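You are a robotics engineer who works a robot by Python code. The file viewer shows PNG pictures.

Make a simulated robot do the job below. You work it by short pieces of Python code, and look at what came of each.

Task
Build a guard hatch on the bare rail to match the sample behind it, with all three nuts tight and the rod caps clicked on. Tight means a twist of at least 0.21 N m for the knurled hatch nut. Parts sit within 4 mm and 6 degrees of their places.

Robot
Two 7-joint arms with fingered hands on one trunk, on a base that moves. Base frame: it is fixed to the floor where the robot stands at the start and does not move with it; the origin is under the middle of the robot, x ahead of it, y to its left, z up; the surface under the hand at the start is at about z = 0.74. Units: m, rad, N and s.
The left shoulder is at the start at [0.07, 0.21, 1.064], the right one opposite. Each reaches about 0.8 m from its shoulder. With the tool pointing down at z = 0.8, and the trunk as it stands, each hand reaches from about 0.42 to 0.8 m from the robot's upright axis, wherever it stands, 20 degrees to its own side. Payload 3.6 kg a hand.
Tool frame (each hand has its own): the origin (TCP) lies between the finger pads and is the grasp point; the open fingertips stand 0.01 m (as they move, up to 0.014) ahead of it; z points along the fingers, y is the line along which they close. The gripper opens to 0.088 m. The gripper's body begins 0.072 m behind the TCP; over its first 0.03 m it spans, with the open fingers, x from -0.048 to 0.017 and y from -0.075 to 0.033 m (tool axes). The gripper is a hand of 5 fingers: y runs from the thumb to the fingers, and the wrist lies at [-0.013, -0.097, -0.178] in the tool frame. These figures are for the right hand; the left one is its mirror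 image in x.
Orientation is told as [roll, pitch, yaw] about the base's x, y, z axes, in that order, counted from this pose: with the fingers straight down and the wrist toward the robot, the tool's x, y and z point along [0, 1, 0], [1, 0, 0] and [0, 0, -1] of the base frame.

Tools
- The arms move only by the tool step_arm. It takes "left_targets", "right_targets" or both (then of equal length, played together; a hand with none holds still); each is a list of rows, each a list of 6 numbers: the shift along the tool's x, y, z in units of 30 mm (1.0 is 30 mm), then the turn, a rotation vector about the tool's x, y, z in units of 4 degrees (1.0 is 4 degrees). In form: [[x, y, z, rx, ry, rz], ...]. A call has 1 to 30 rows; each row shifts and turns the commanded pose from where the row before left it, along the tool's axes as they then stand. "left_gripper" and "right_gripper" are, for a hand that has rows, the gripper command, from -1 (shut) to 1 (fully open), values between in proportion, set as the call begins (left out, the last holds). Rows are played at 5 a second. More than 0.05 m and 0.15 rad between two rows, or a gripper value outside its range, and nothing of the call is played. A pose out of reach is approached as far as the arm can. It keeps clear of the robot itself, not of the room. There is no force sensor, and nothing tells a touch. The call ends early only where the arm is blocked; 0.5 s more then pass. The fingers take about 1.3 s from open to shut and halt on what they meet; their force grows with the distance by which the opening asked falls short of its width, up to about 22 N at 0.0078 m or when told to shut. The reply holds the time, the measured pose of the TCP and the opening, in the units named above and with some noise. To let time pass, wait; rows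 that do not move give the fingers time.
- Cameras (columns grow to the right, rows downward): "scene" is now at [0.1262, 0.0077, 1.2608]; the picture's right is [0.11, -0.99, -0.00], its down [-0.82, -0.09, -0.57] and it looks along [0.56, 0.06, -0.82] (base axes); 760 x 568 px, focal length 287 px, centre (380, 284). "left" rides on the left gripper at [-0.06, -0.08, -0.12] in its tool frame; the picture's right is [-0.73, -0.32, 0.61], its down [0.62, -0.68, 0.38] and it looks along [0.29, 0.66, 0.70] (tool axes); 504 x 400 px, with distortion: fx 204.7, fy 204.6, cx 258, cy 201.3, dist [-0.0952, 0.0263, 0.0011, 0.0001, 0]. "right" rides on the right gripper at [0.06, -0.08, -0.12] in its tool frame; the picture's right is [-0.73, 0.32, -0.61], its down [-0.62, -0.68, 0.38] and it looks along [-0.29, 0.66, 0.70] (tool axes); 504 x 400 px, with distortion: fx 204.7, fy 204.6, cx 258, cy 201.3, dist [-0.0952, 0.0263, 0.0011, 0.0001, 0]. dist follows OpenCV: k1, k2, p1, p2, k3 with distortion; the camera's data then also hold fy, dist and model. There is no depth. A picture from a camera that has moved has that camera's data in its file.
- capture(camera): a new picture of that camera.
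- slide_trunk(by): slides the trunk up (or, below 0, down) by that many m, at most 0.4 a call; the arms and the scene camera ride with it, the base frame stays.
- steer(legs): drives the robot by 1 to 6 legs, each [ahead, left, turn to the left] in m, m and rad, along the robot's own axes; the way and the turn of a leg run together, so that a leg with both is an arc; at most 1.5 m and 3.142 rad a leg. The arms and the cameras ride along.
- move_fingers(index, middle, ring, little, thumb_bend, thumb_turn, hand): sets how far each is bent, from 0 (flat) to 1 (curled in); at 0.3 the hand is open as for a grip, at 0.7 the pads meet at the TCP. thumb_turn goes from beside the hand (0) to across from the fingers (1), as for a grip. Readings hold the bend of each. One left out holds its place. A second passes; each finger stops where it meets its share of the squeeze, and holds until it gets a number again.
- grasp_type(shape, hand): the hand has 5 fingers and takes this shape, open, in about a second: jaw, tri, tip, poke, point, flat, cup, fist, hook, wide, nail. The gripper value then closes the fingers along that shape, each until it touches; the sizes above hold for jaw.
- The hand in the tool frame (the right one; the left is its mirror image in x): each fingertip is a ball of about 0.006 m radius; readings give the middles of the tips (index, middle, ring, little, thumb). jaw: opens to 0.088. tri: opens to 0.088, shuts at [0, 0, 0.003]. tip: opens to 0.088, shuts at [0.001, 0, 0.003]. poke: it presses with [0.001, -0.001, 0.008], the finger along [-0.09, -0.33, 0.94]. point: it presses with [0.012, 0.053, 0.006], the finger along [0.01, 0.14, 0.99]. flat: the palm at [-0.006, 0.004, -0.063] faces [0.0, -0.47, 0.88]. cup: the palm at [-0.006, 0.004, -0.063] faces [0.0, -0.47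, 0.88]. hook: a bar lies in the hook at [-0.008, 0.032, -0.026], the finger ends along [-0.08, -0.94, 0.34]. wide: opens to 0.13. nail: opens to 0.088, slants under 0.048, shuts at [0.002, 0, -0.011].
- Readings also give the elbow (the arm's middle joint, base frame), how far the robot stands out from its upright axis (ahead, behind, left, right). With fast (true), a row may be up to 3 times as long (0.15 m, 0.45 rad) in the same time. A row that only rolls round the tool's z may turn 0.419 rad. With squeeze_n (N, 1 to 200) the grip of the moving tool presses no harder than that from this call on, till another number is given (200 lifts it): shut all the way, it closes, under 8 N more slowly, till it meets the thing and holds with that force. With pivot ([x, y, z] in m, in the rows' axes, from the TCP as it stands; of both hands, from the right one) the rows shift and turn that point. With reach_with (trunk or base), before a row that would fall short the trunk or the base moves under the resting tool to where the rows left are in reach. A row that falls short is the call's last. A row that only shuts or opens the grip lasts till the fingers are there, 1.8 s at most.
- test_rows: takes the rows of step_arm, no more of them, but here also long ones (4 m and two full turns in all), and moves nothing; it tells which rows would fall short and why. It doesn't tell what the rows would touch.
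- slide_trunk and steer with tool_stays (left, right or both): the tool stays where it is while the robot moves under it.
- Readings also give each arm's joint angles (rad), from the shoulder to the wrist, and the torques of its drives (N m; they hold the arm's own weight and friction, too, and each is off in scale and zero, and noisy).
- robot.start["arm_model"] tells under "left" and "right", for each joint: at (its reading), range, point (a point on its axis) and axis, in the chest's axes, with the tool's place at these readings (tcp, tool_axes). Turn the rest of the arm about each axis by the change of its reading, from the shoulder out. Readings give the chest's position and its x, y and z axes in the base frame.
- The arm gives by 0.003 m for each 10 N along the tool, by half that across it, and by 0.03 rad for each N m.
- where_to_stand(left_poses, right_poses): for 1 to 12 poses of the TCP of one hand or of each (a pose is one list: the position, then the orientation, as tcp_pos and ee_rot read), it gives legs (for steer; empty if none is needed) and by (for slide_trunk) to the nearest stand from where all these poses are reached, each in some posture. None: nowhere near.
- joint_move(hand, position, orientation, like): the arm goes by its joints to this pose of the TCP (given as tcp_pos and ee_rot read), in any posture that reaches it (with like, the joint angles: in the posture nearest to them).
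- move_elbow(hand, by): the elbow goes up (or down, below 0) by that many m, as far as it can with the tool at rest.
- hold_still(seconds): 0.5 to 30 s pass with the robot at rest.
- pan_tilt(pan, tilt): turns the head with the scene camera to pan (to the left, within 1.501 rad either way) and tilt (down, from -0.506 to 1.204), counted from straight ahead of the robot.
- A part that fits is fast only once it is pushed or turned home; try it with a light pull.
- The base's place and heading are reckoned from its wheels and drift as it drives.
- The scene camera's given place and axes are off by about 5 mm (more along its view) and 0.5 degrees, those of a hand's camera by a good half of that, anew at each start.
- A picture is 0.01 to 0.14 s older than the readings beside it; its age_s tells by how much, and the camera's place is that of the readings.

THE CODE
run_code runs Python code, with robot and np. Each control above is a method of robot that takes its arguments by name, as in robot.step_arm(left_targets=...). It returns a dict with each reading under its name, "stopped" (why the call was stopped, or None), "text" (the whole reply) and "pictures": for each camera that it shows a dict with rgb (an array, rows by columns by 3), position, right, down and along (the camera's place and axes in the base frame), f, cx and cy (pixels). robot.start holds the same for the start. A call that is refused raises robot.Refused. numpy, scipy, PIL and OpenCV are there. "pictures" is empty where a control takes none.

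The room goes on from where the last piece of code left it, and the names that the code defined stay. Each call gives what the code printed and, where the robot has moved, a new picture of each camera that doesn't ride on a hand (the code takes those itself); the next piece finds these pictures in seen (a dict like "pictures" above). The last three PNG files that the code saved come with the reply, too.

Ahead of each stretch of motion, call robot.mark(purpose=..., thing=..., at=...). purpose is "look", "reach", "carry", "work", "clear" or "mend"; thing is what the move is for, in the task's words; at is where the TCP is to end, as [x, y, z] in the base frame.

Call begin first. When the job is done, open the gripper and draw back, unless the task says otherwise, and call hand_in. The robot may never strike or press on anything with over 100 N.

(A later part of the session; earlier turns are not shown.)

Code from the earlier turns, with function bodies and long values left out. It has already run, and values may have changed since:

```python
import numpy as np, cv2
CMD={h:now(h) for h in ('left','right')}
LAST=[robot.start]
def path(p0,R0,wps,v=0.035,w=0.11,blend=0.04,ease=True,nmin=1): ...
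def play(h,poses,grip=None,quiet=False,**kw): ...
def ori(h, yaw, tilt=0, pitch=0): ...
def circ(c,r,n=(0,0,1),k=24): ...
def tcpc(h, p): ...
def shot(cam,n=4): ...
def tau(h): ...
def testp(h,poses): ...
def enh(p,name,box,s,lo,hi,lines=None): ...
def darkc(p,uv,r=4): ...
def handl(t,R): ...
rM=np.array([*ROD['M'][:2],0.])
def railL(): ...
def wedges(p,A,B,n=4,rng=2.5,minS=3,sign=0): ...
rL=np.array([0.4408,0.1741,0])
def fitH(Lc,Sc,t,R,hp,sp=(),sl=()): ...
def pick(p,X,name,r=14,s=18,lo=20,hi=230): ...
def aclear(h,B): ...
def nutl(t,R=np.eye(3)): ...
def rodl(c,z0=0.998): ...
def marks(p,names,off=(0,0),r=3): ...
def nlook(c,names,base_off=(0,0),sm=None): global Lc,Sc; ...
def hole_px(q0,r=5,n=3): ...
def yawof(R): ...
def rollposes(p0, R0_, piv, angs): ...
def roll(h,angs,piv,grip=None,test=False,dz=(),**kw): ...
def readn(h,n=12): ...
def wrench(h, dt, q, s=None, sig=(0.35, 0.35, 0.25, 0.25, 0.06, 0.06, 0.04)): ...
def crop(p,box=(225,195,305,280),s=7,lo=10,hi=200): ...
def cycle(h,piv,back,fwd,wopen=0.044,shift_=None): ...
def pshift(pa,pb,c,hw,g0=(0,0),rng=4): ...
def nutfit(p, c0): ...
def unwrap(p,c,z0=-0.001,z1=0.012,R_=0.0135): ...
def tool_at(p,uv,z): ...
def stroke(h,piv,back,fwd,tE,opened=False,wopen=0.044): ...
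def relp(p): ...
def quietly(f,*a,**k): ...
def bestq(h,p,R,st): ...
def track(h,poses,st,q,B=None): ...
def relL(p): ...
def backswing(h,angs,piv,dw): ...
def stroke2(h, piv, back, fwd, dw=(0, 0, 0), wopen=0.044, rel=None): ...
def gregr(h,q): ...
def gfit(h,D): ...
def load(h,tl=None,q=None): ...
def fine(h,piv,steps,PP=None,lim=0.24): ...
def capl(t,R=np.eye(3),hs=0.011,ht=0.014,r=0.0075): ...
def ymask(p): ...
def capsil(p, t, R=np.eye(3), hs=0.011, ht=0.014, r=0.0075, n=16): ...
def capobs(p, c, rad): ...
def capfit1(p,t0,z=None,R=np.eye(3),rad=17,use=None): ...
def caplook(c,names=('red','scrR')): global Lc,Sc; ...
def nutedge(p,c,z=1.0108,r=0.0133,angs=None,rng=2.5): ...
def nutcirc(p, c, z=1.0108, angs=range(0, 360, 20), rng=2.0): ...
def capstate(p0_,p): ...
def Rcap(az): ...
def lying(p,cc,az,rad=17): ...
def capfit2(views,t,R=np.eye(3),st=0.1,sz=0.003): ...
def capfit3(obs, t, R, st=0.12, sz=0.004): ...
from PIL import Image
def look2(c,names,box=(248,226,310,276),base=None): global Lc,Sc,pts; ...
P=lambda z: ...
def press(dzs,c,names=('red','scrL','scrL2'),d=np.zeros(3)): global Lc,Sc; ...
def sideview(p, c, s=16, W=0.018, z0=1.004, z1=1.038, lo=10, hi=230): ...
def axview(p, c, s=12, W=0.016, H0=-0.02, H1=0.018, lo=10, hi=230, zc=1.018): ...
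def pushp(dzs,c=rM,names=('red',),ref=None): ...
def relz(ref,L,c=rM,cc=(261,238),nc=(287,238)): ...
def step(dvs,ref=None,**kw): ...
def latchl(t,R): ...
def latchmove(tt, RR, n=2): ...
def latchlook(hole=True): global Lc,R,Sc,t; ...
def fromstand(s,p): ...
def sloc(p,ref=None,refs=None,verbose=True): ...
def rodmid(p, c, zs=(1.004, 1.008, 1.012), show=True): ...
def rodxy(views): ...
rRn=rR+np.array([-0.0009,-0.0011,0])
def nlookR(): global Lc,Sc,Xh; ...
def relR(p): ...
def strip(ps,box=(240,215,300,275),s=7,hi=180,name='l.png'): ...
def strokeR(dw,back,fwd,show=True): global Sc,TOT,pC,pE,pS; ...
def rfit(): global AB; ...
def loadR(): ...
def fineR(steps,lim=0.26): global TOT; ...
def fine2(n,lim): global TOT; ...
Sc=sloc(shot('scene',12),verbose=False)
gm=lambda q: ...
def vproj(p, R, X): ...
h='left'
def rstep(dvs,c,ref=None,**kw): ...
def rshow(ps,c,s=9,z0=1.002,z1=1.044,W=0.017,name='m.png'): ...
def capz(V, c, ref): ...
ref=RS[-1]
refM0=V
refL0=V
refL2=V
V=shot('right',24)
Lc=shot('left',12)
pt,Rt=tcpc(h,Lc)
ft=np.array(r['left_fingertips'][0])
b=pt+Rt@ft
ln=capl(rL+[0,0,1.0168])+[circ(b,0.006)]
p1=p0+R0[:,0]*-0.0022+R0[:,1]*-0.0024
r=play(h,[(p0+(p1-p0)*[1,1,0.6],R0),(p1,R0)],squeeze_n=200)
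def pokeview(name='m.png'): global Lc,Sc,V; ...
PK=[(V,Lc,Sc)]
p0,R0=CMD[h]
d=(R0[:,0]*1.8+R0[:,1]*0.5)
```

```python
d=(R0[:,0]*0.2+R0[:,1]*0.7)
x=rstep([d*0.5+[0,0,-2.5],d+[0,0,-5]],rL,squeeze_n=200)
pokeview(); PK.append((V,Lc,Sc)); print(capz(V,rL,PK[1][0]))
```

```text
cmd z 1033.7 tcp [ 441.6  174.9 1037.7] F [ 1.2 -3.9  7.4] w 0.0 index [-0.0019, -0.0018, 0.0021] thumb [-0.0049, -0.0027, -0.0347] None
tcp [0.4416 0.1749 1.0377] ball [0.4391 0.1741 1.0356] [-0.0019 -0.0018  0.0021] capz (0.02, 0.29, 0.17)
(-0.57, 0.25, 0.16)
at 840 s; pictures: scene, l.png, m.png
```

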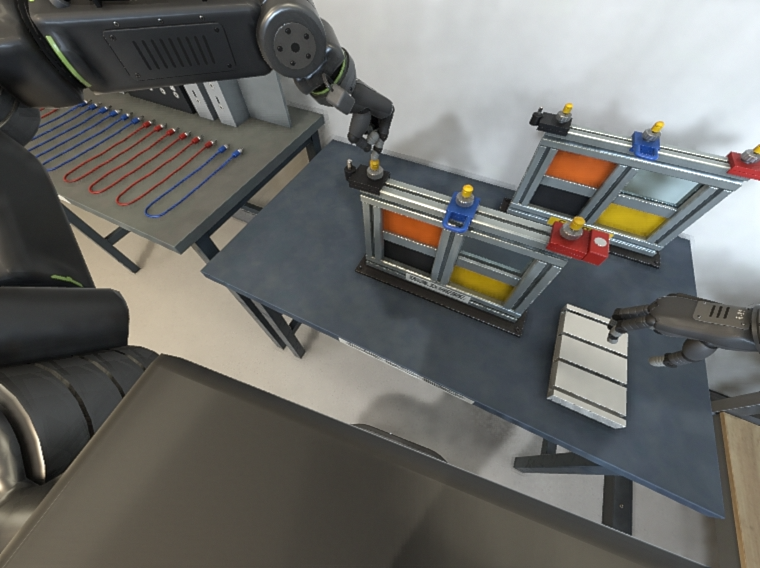

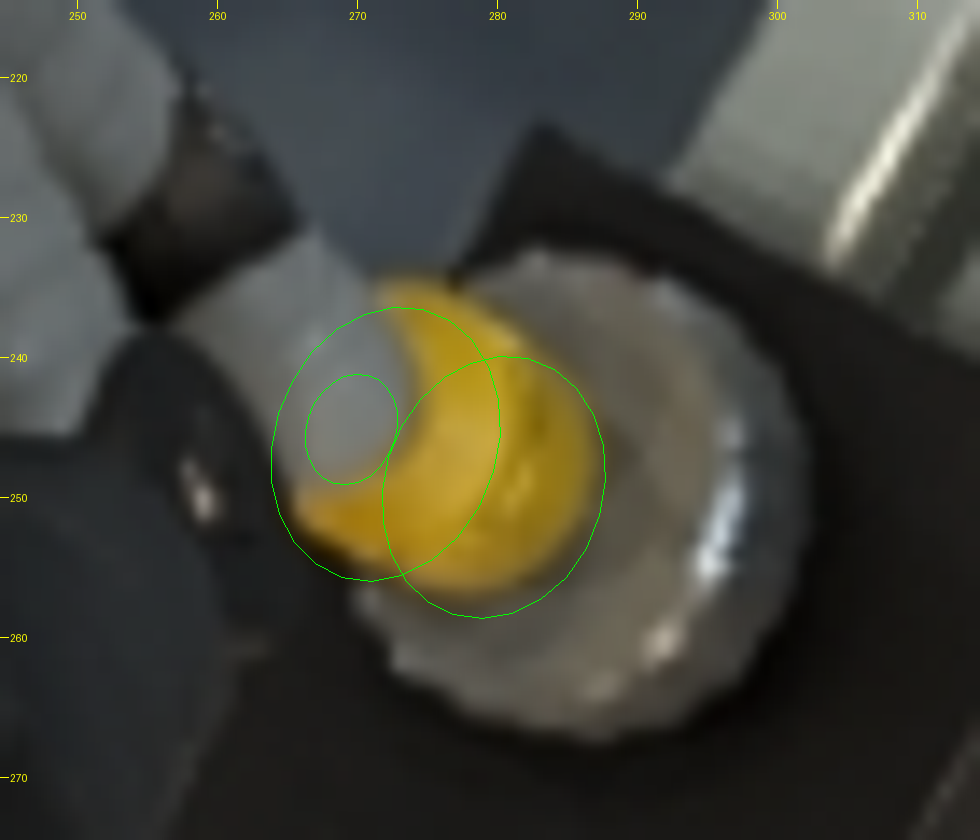

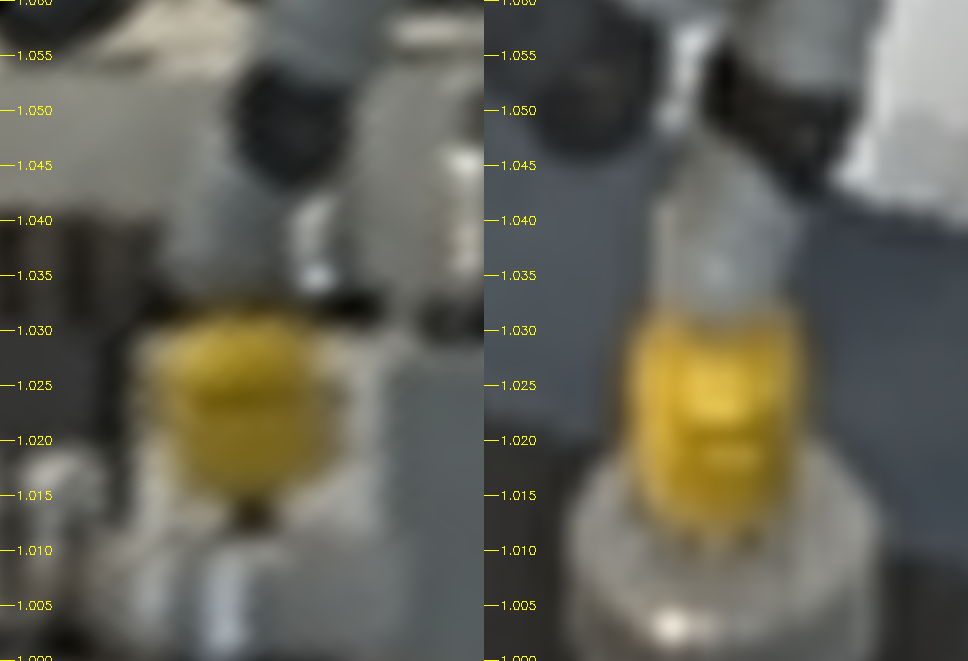

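```python
d=(R0[:,0]*0.2+R0[:,1]*1.8)
x=rstep([d*0.6+[0,0,-1.2],d+[0,0,-3]],rL,squeeze_n=200)
pokeview(); PK.append((V,Lc,Sc)); print(capz(V,rL,PK[2][0]))
```

```text
cmd z 1030.7 tcp [ 441.7  173.1 1037. ] F [ 0.5 -2.5 14.3] w 0.0 index [-0.0023, -0.003, 0.0011] thumb [-0.0049, -0.0027, -0.0347] None
tcp [0.4417 0.1731 1.037 ] ball [0.438  0.1725 1.0358] [-0.0023 -0.003   0.0011] capz (-0.16, 0.27, 0.19)
(-0.07, 0.11, 0.13)
at 841 s; pictures: scene, l.png, m.png
```

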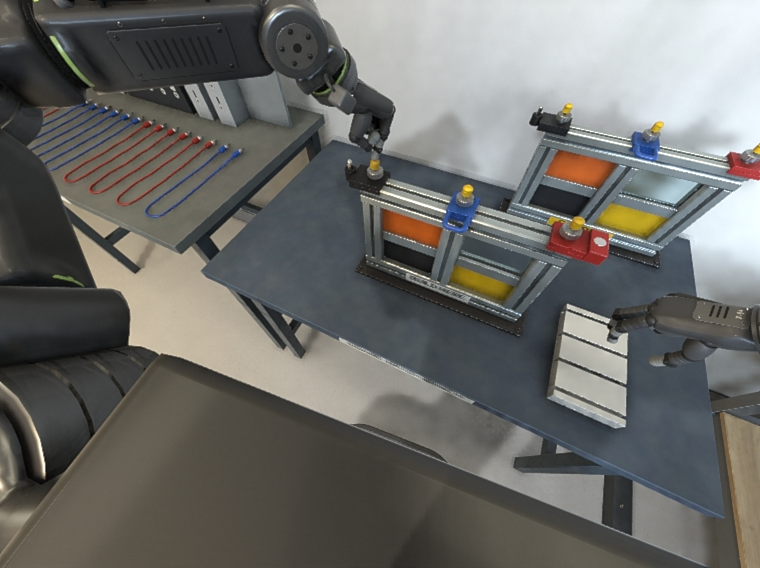

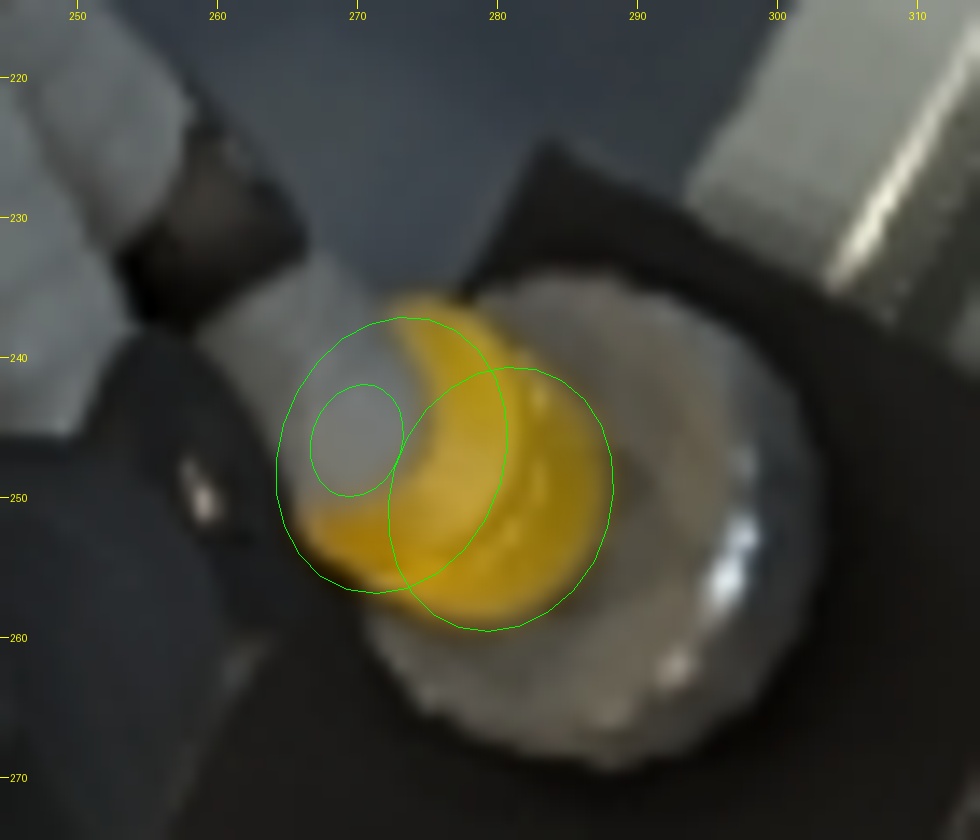

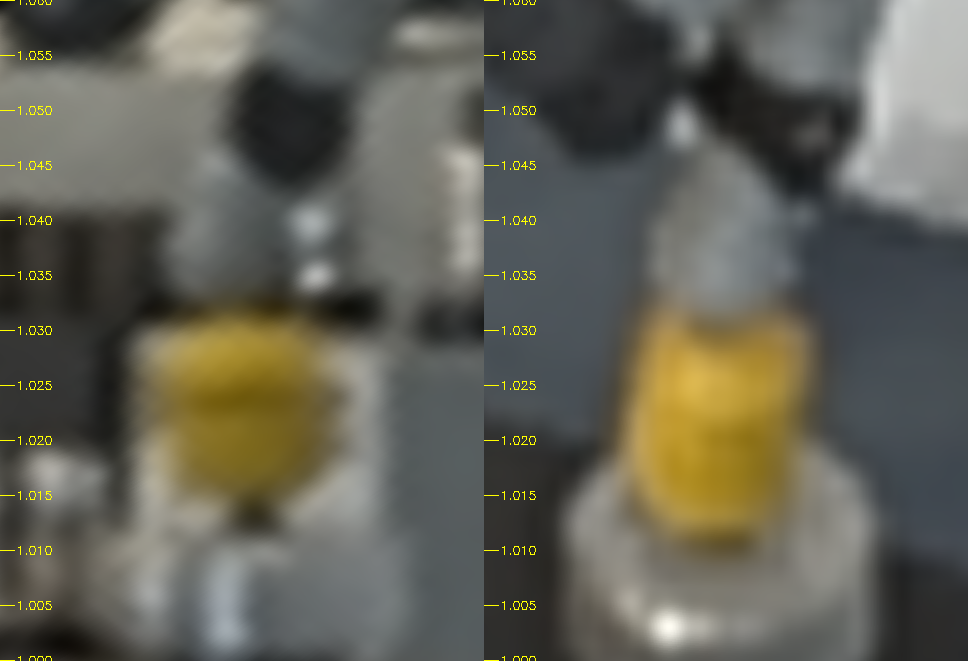

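```python
d=(R0[:,0]*1.7+R0[:,1]*0.4)
x=rstep([d*0.6+[0,0,0],d+[0,0,-0.3]],rL,squeeze_n=200)
pokeview(); PK.append((V,Lc,Sc)); print(capz(V,rL,PK[3][0]))
```

```text
cmd z 1030.4 tcp [ 441.3  173.4 1037. ] F [ 3.3  0.9 16. ] w 0.0 index [-0.0018, -0.0022, 0.0019] thumb [-0.0049, -0.0027, -0.0347] None
tcp [0.4413 0.1734 1.037 ] ball [0.4385 0.1729 1.035 ] [-0.0018 -0.0022  0.0019] capz (-0.38, 0.32, 0.2)
(-0.19, 0.19, 0.18)
at 842 s; pictures: scene, l.png, m.png
```

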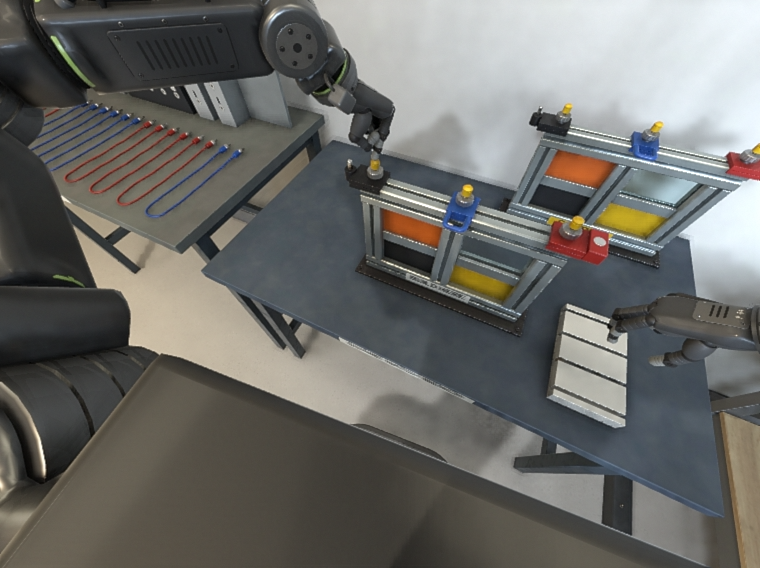

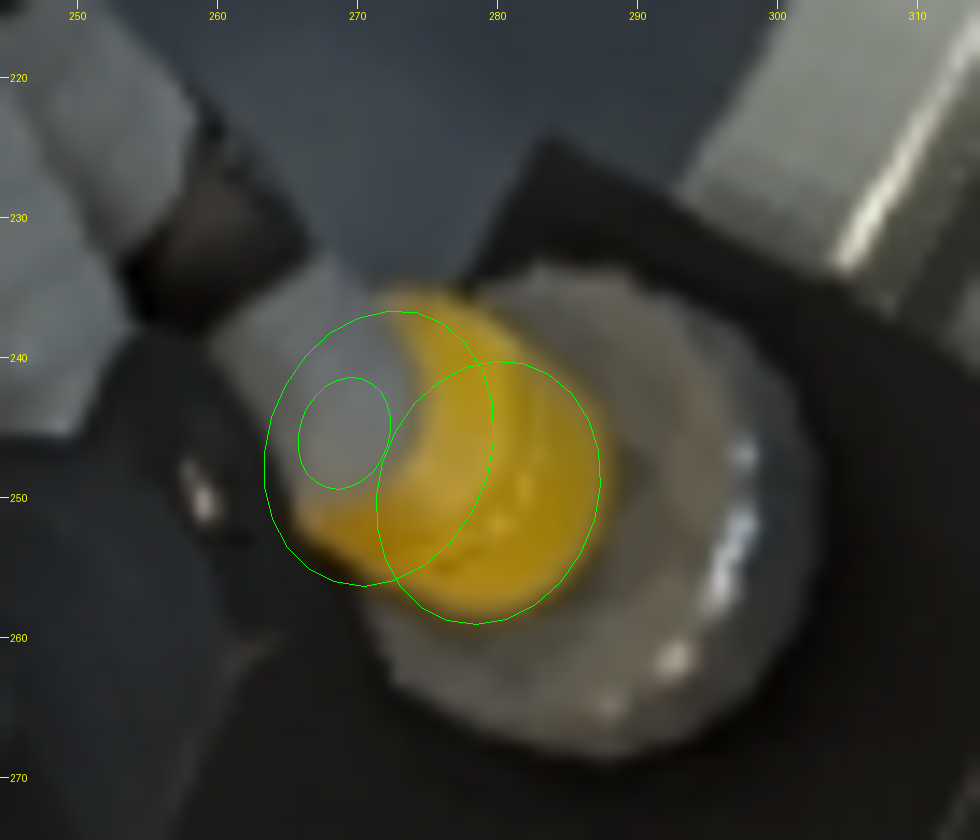

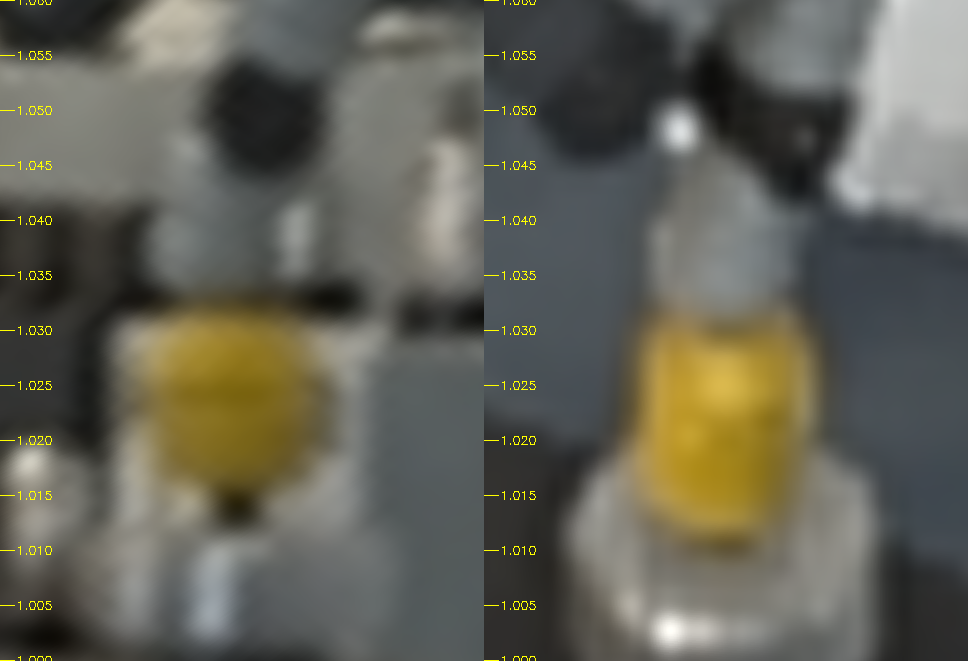

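```python
d=(R0[:,0]*1.2+R0[:,1]*0.7)
x=rstep([d*0.6+[0,0,-1.2],d+[0,0,-2.7]],rL,squeeze_n=200)
pokeview(); PK.append((V,Lc,Sc)); print(capz(V,rL,PK[4][0]))
```

```text
cmd z 1027.7 tcp [ 440.8  175.1 1037. ] F [ 5.   1.  19.3] w 0.0 index [-0.0018, -0.0022, 0.0019] thumb [-0.0049, -0.0027, -0.0347] None
tcp [0.4408 0.1751 1.037 ] ball [0.438  0.1745 1.0351] [-0.0018 -0.0022  0.0019] capz (-0.46, 0.23, 0.23)
(-0.33, 0.16, 0.13)
at 843 s; pictures: scene, l.png, m.png
```

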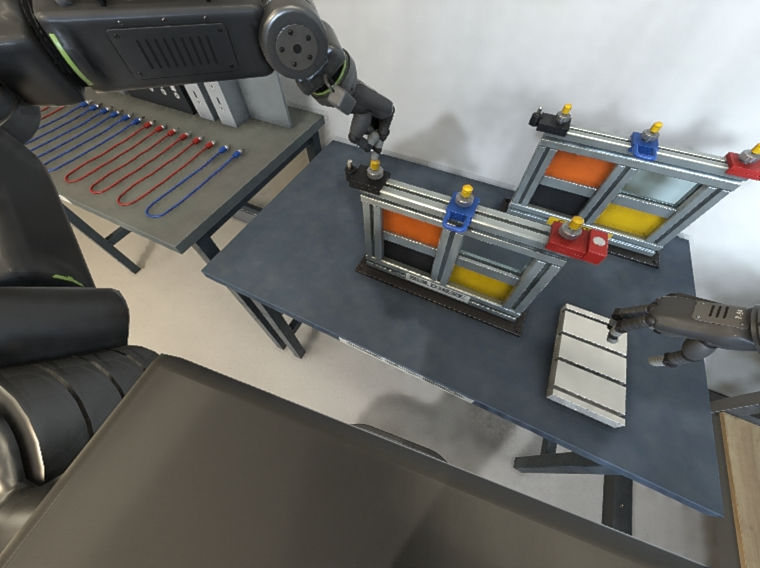

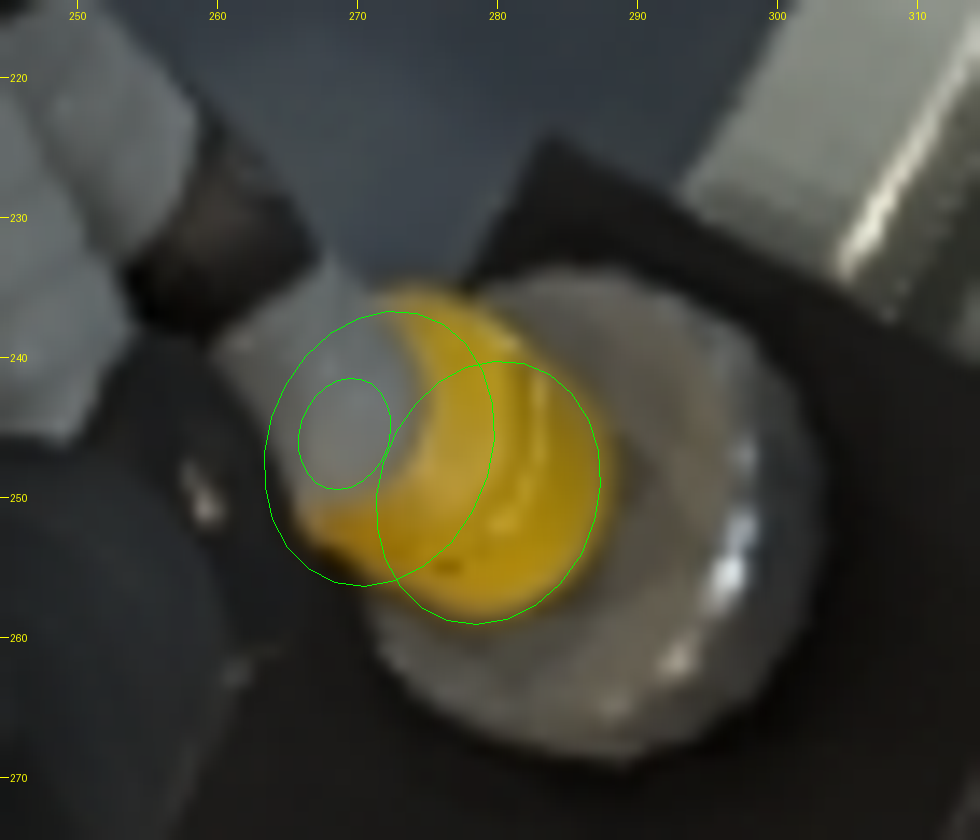

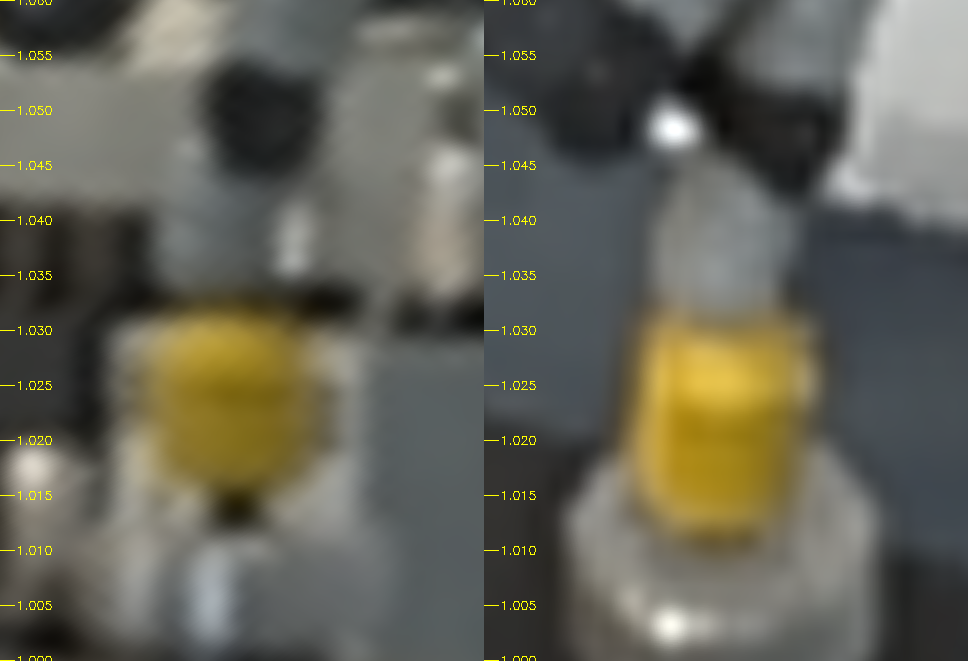

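```python
robot.mark(purpose='clear',thing='rod cap on left rod',at=[0.440,0.177,1.053])
d=-(R0[:,0]*3.3+R0[:,1]*3.6)
x=rstep([d*0.35+[0,0,4],d*0.7+[0,0,8],d+[0,0,13],d+[0,0,22],d+[0,0,26]],rL,squeeze_n=200)
V=shot('right',32); Lc=shot('left',16); Sc=sloc(shot('scene',16),verbose=False)
print('vs first',capz(V,rL,refL0),'vs loose',capz(V,rL,refL2),capz(V,rL,PK[0][0]))
Image.fromarray(np.concatenate([sideview(p,rL,s=11,W=0.018,z0=1.0,z1=1.042,lo=0,hi=230) for p in (refL0,refL2,V)],1)).save('m.png')
Image.fromarray(np.concatenate([sideview(Sc,c,s=11,W=0.018,z0=0.995,z1=1.042,lo=0,hi=230) for c in (rL,rM,rRn)],1)).save('s.png')
ln=capl(rL+[0,0,1.0157])+[circ(rL+[0,0,1.0115],0.013)]
enh(Lc,'l.png',(255,225,325,280),14,10,230,lines=ln)
```

```text
cmd z 1053.7 tcp [ 439.7  176.  1054.1] F [ 0.1 -2.  -1.7] w 0.0 index [-0.0013, 0.0014, 0.0029] thumb [-0.0049, -0.0027, -0.0347] None
vs first (0.1, 0.13, 0.17) vs loose (-0.84, 0.2, 0.24) (-0.79, 0.17, 0.21)
at 845 s; pictures: scene, m.png, s.png, l.png
```

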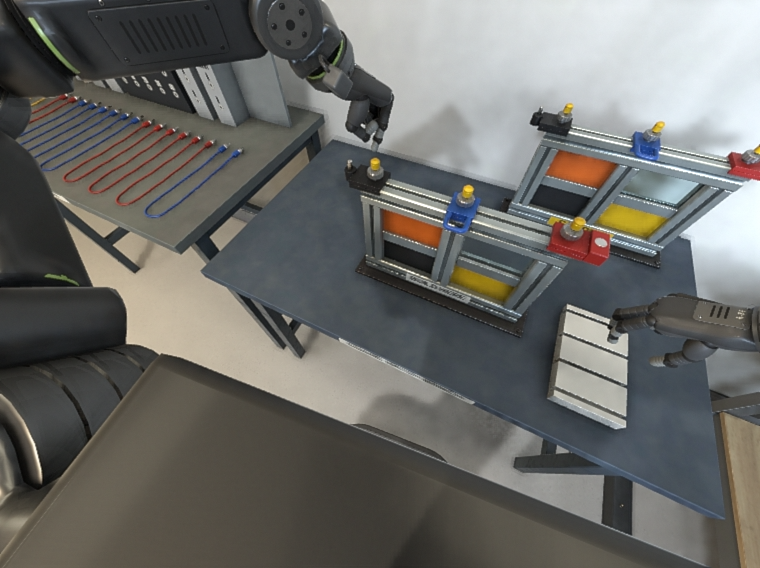

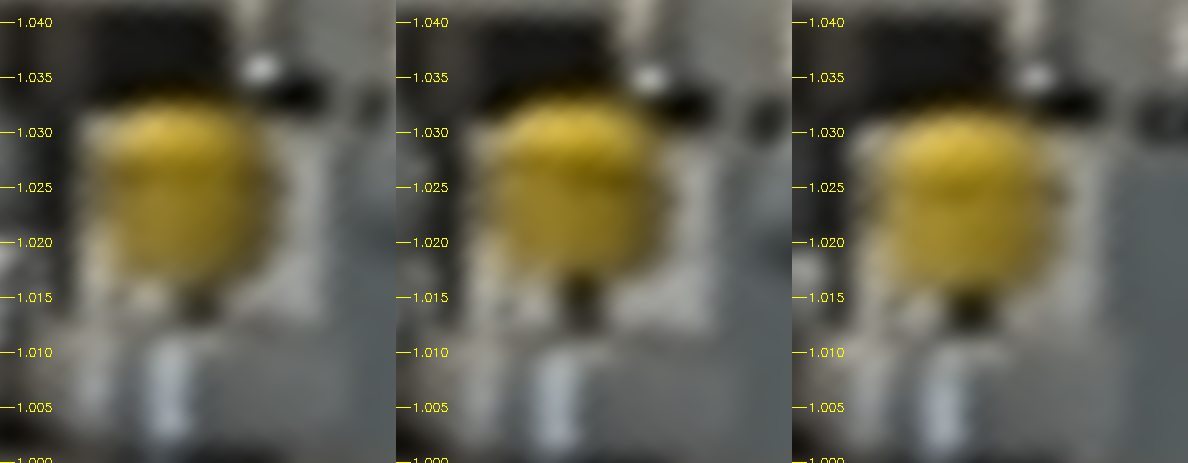

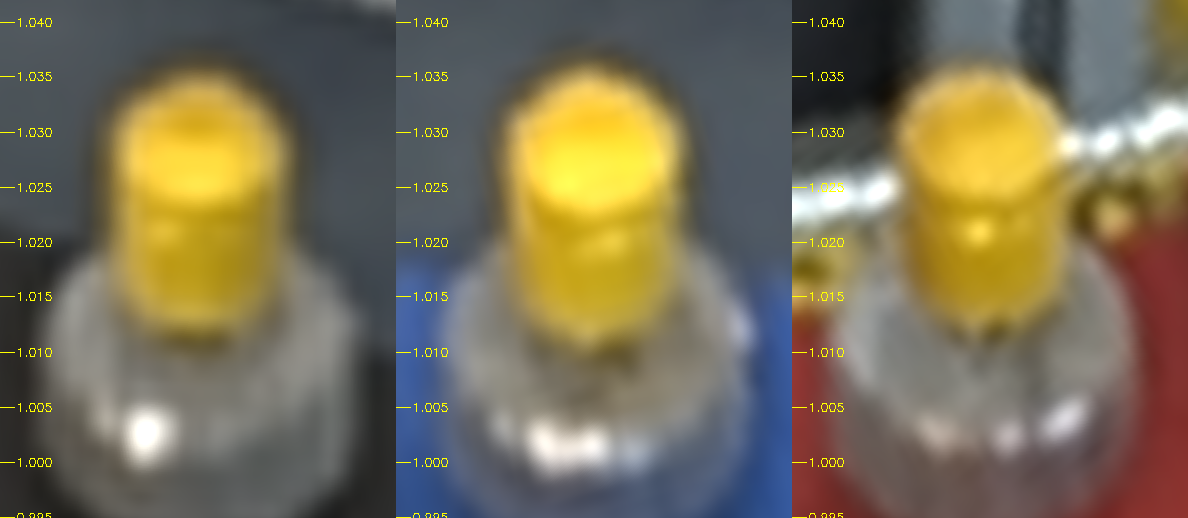

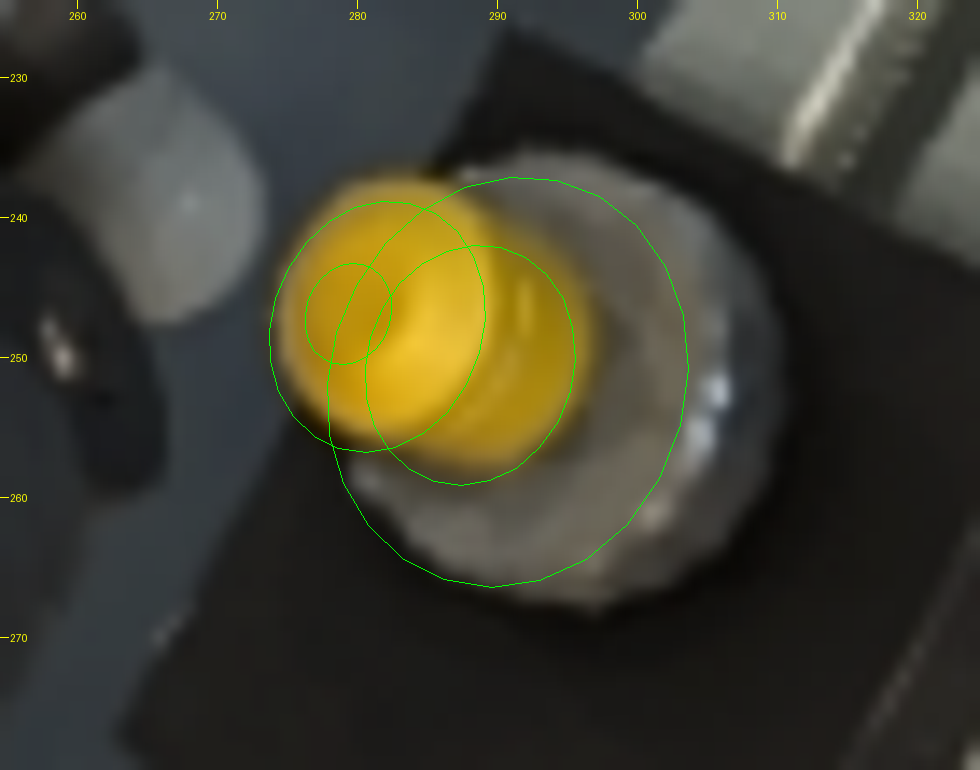

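```python
p0,R0=CMD[h]
wps=[(p0+[-0.01,0.005,0.035],R0),(np.array([0.335,0.27,1.09]),ori(h,-10))]
ps=path(p0,R0,wps,0.03,0.11,0.03)
t=testp(h,ps); print(t)
if 'every row is in reach' in str(t):
    robot.mark(purpose='clear',thing='finished guard hatch',at=[0.335,0.27,1.09])
    r=play(h,ps)
    r=robot.grasp_type(shape='jaw',hand='left'); LAST[0]=r; print(r['left_width'],r['left_shape'],r['left_elbow'],r['stopped'])
```

```text
every row is in reach
left t=846.5 stop: None p [0.331  0.2705 1.0889] err mm [-4.   0.5 -1.1] rot err deg [ 0.23 -0.19  0.2 ] w 0.0 bend [0.71, 0.93, 0.95, 0.96, 1.0, 1.0]
    q [2.436, 1.41, -1.951, 2.239, 1.602, -1.325, 0.613] tau [6.86, -6.26, 5.31, -2.24, -0.23, 0.33, 0.1] elbow [0.0201, 0.4805, 1.1771] chest z 1.1239
0.0805 jaw [0.019, 0.4796, 1.173] None
at 847 s; pictures: scene
```

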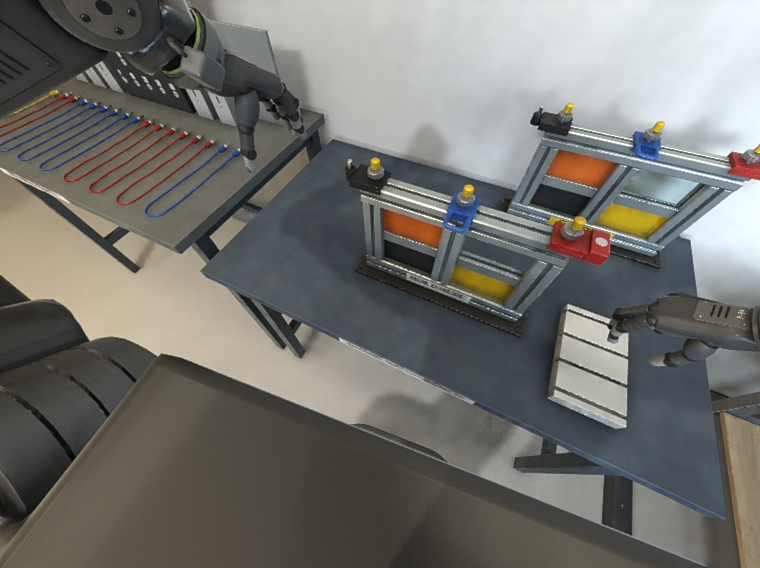

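```python
V=shot('right',32); Lc=shot('left',16); Sc=shot('scene',16)
print('R',capz(V,rRn,ref),'M',capz(V,rM,refM0),'L',capz(V,rL,refL2))
Image.fromarray(np.concatenate([sideview(V,c,s=11,W=0.019,z0=0.99,z1=1.042,lo=0,hi=220) for c in (rRn,rM,rL)],1)).save('m.png')
Image.fromarray(Sc['rgb'][80:440,320:760]).resize((1320,1080),Image.BICUBIC).save('s.png')
Image.fromarray(np.concatenate([Lc['rgb'],V['rgb']],1)).resize((2016,800),Image.BICUBIC).save('l.png')
```

```text
R (-0.95, 0.43, 0.27) M (-0.86, 0.27, 0.25) L (-0.88, 0.19, 0.27)
at 859 s; pictures: m.png, s.png
```

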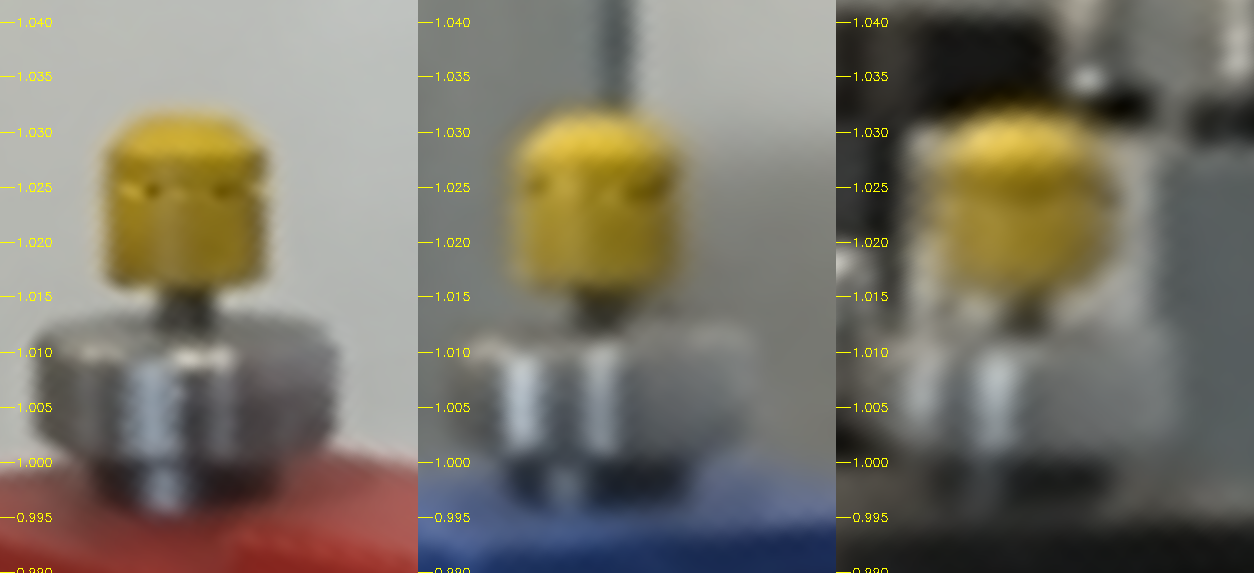

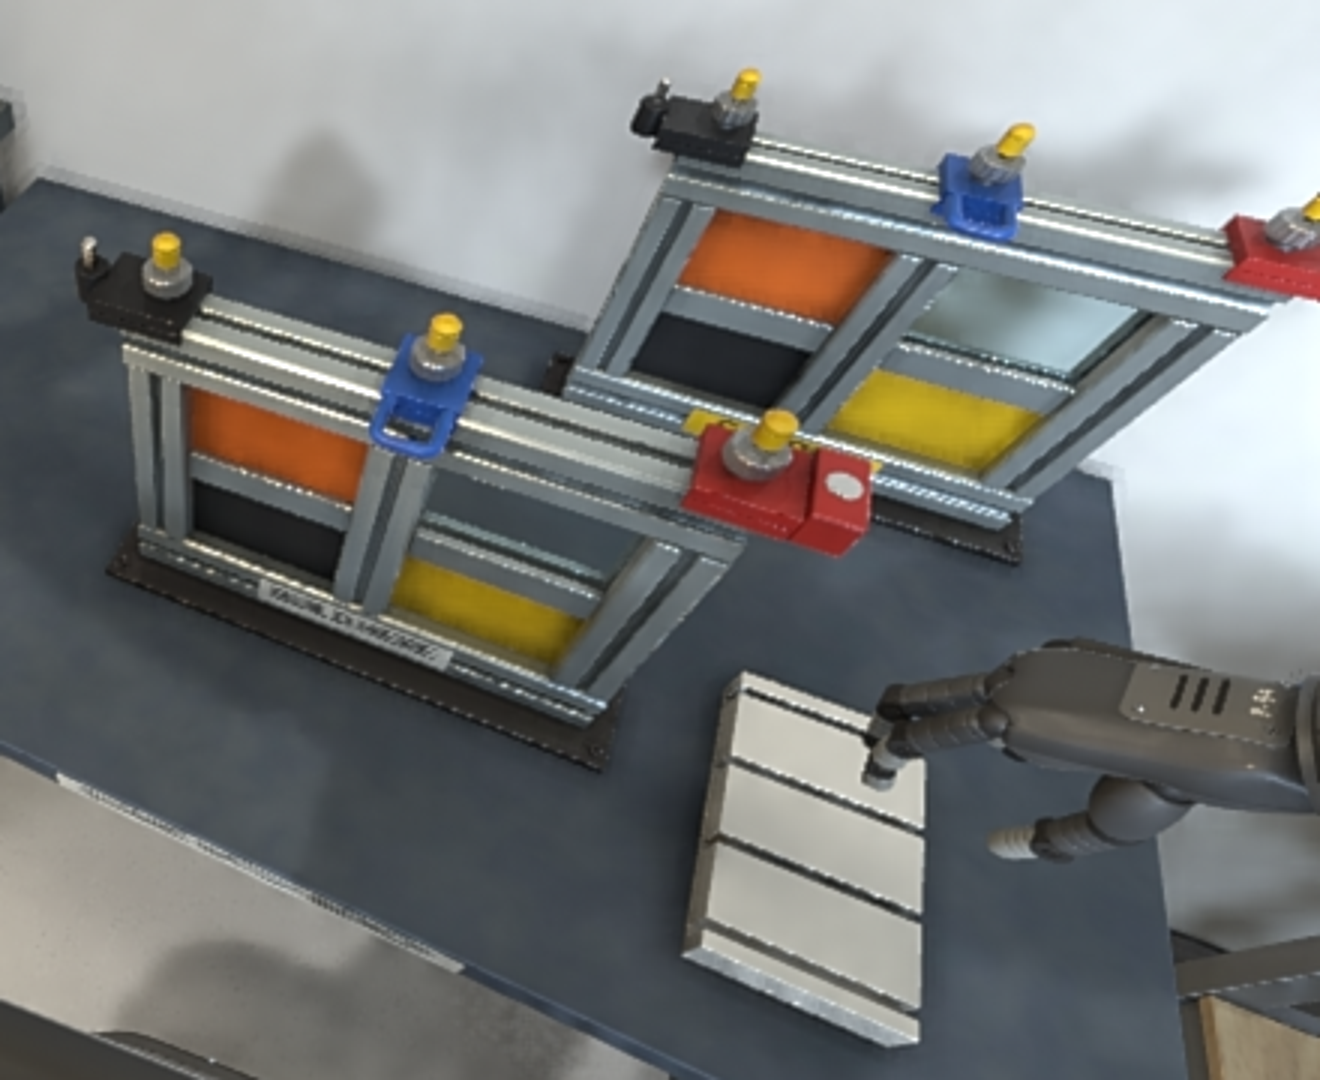

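```python
Image.fromarray(Lc['rgb']).resize((1008,800),Image.BICUBIC).save('l.png')
Image.fromarray(V['rgb']).resize((1008,800),Image.BICUBIC).save('r.png')
```

```text
at 859 s; pictures: l.png, r.png
```

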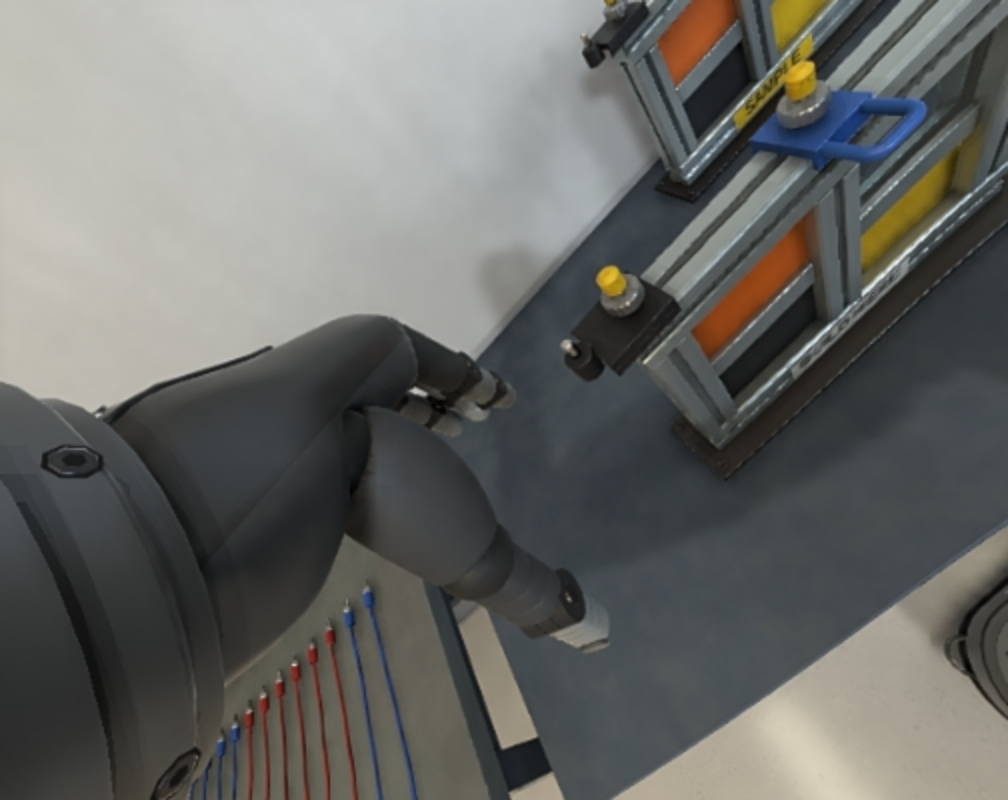

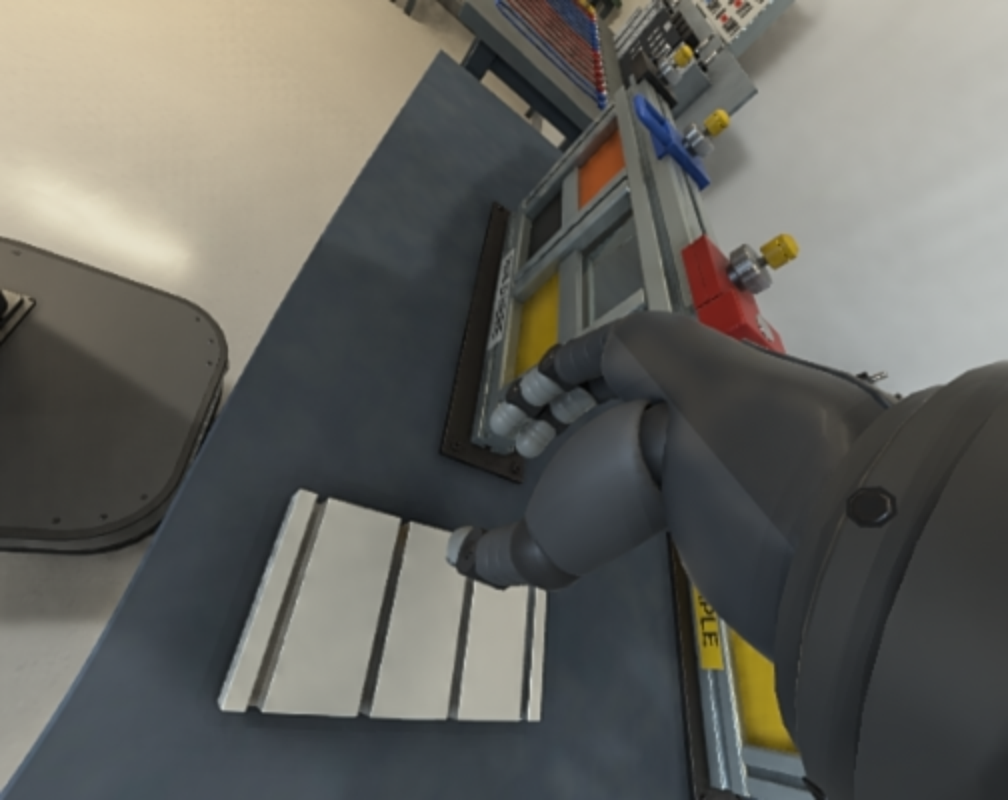

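Request:
hand_in()

```text
Handed in.
```

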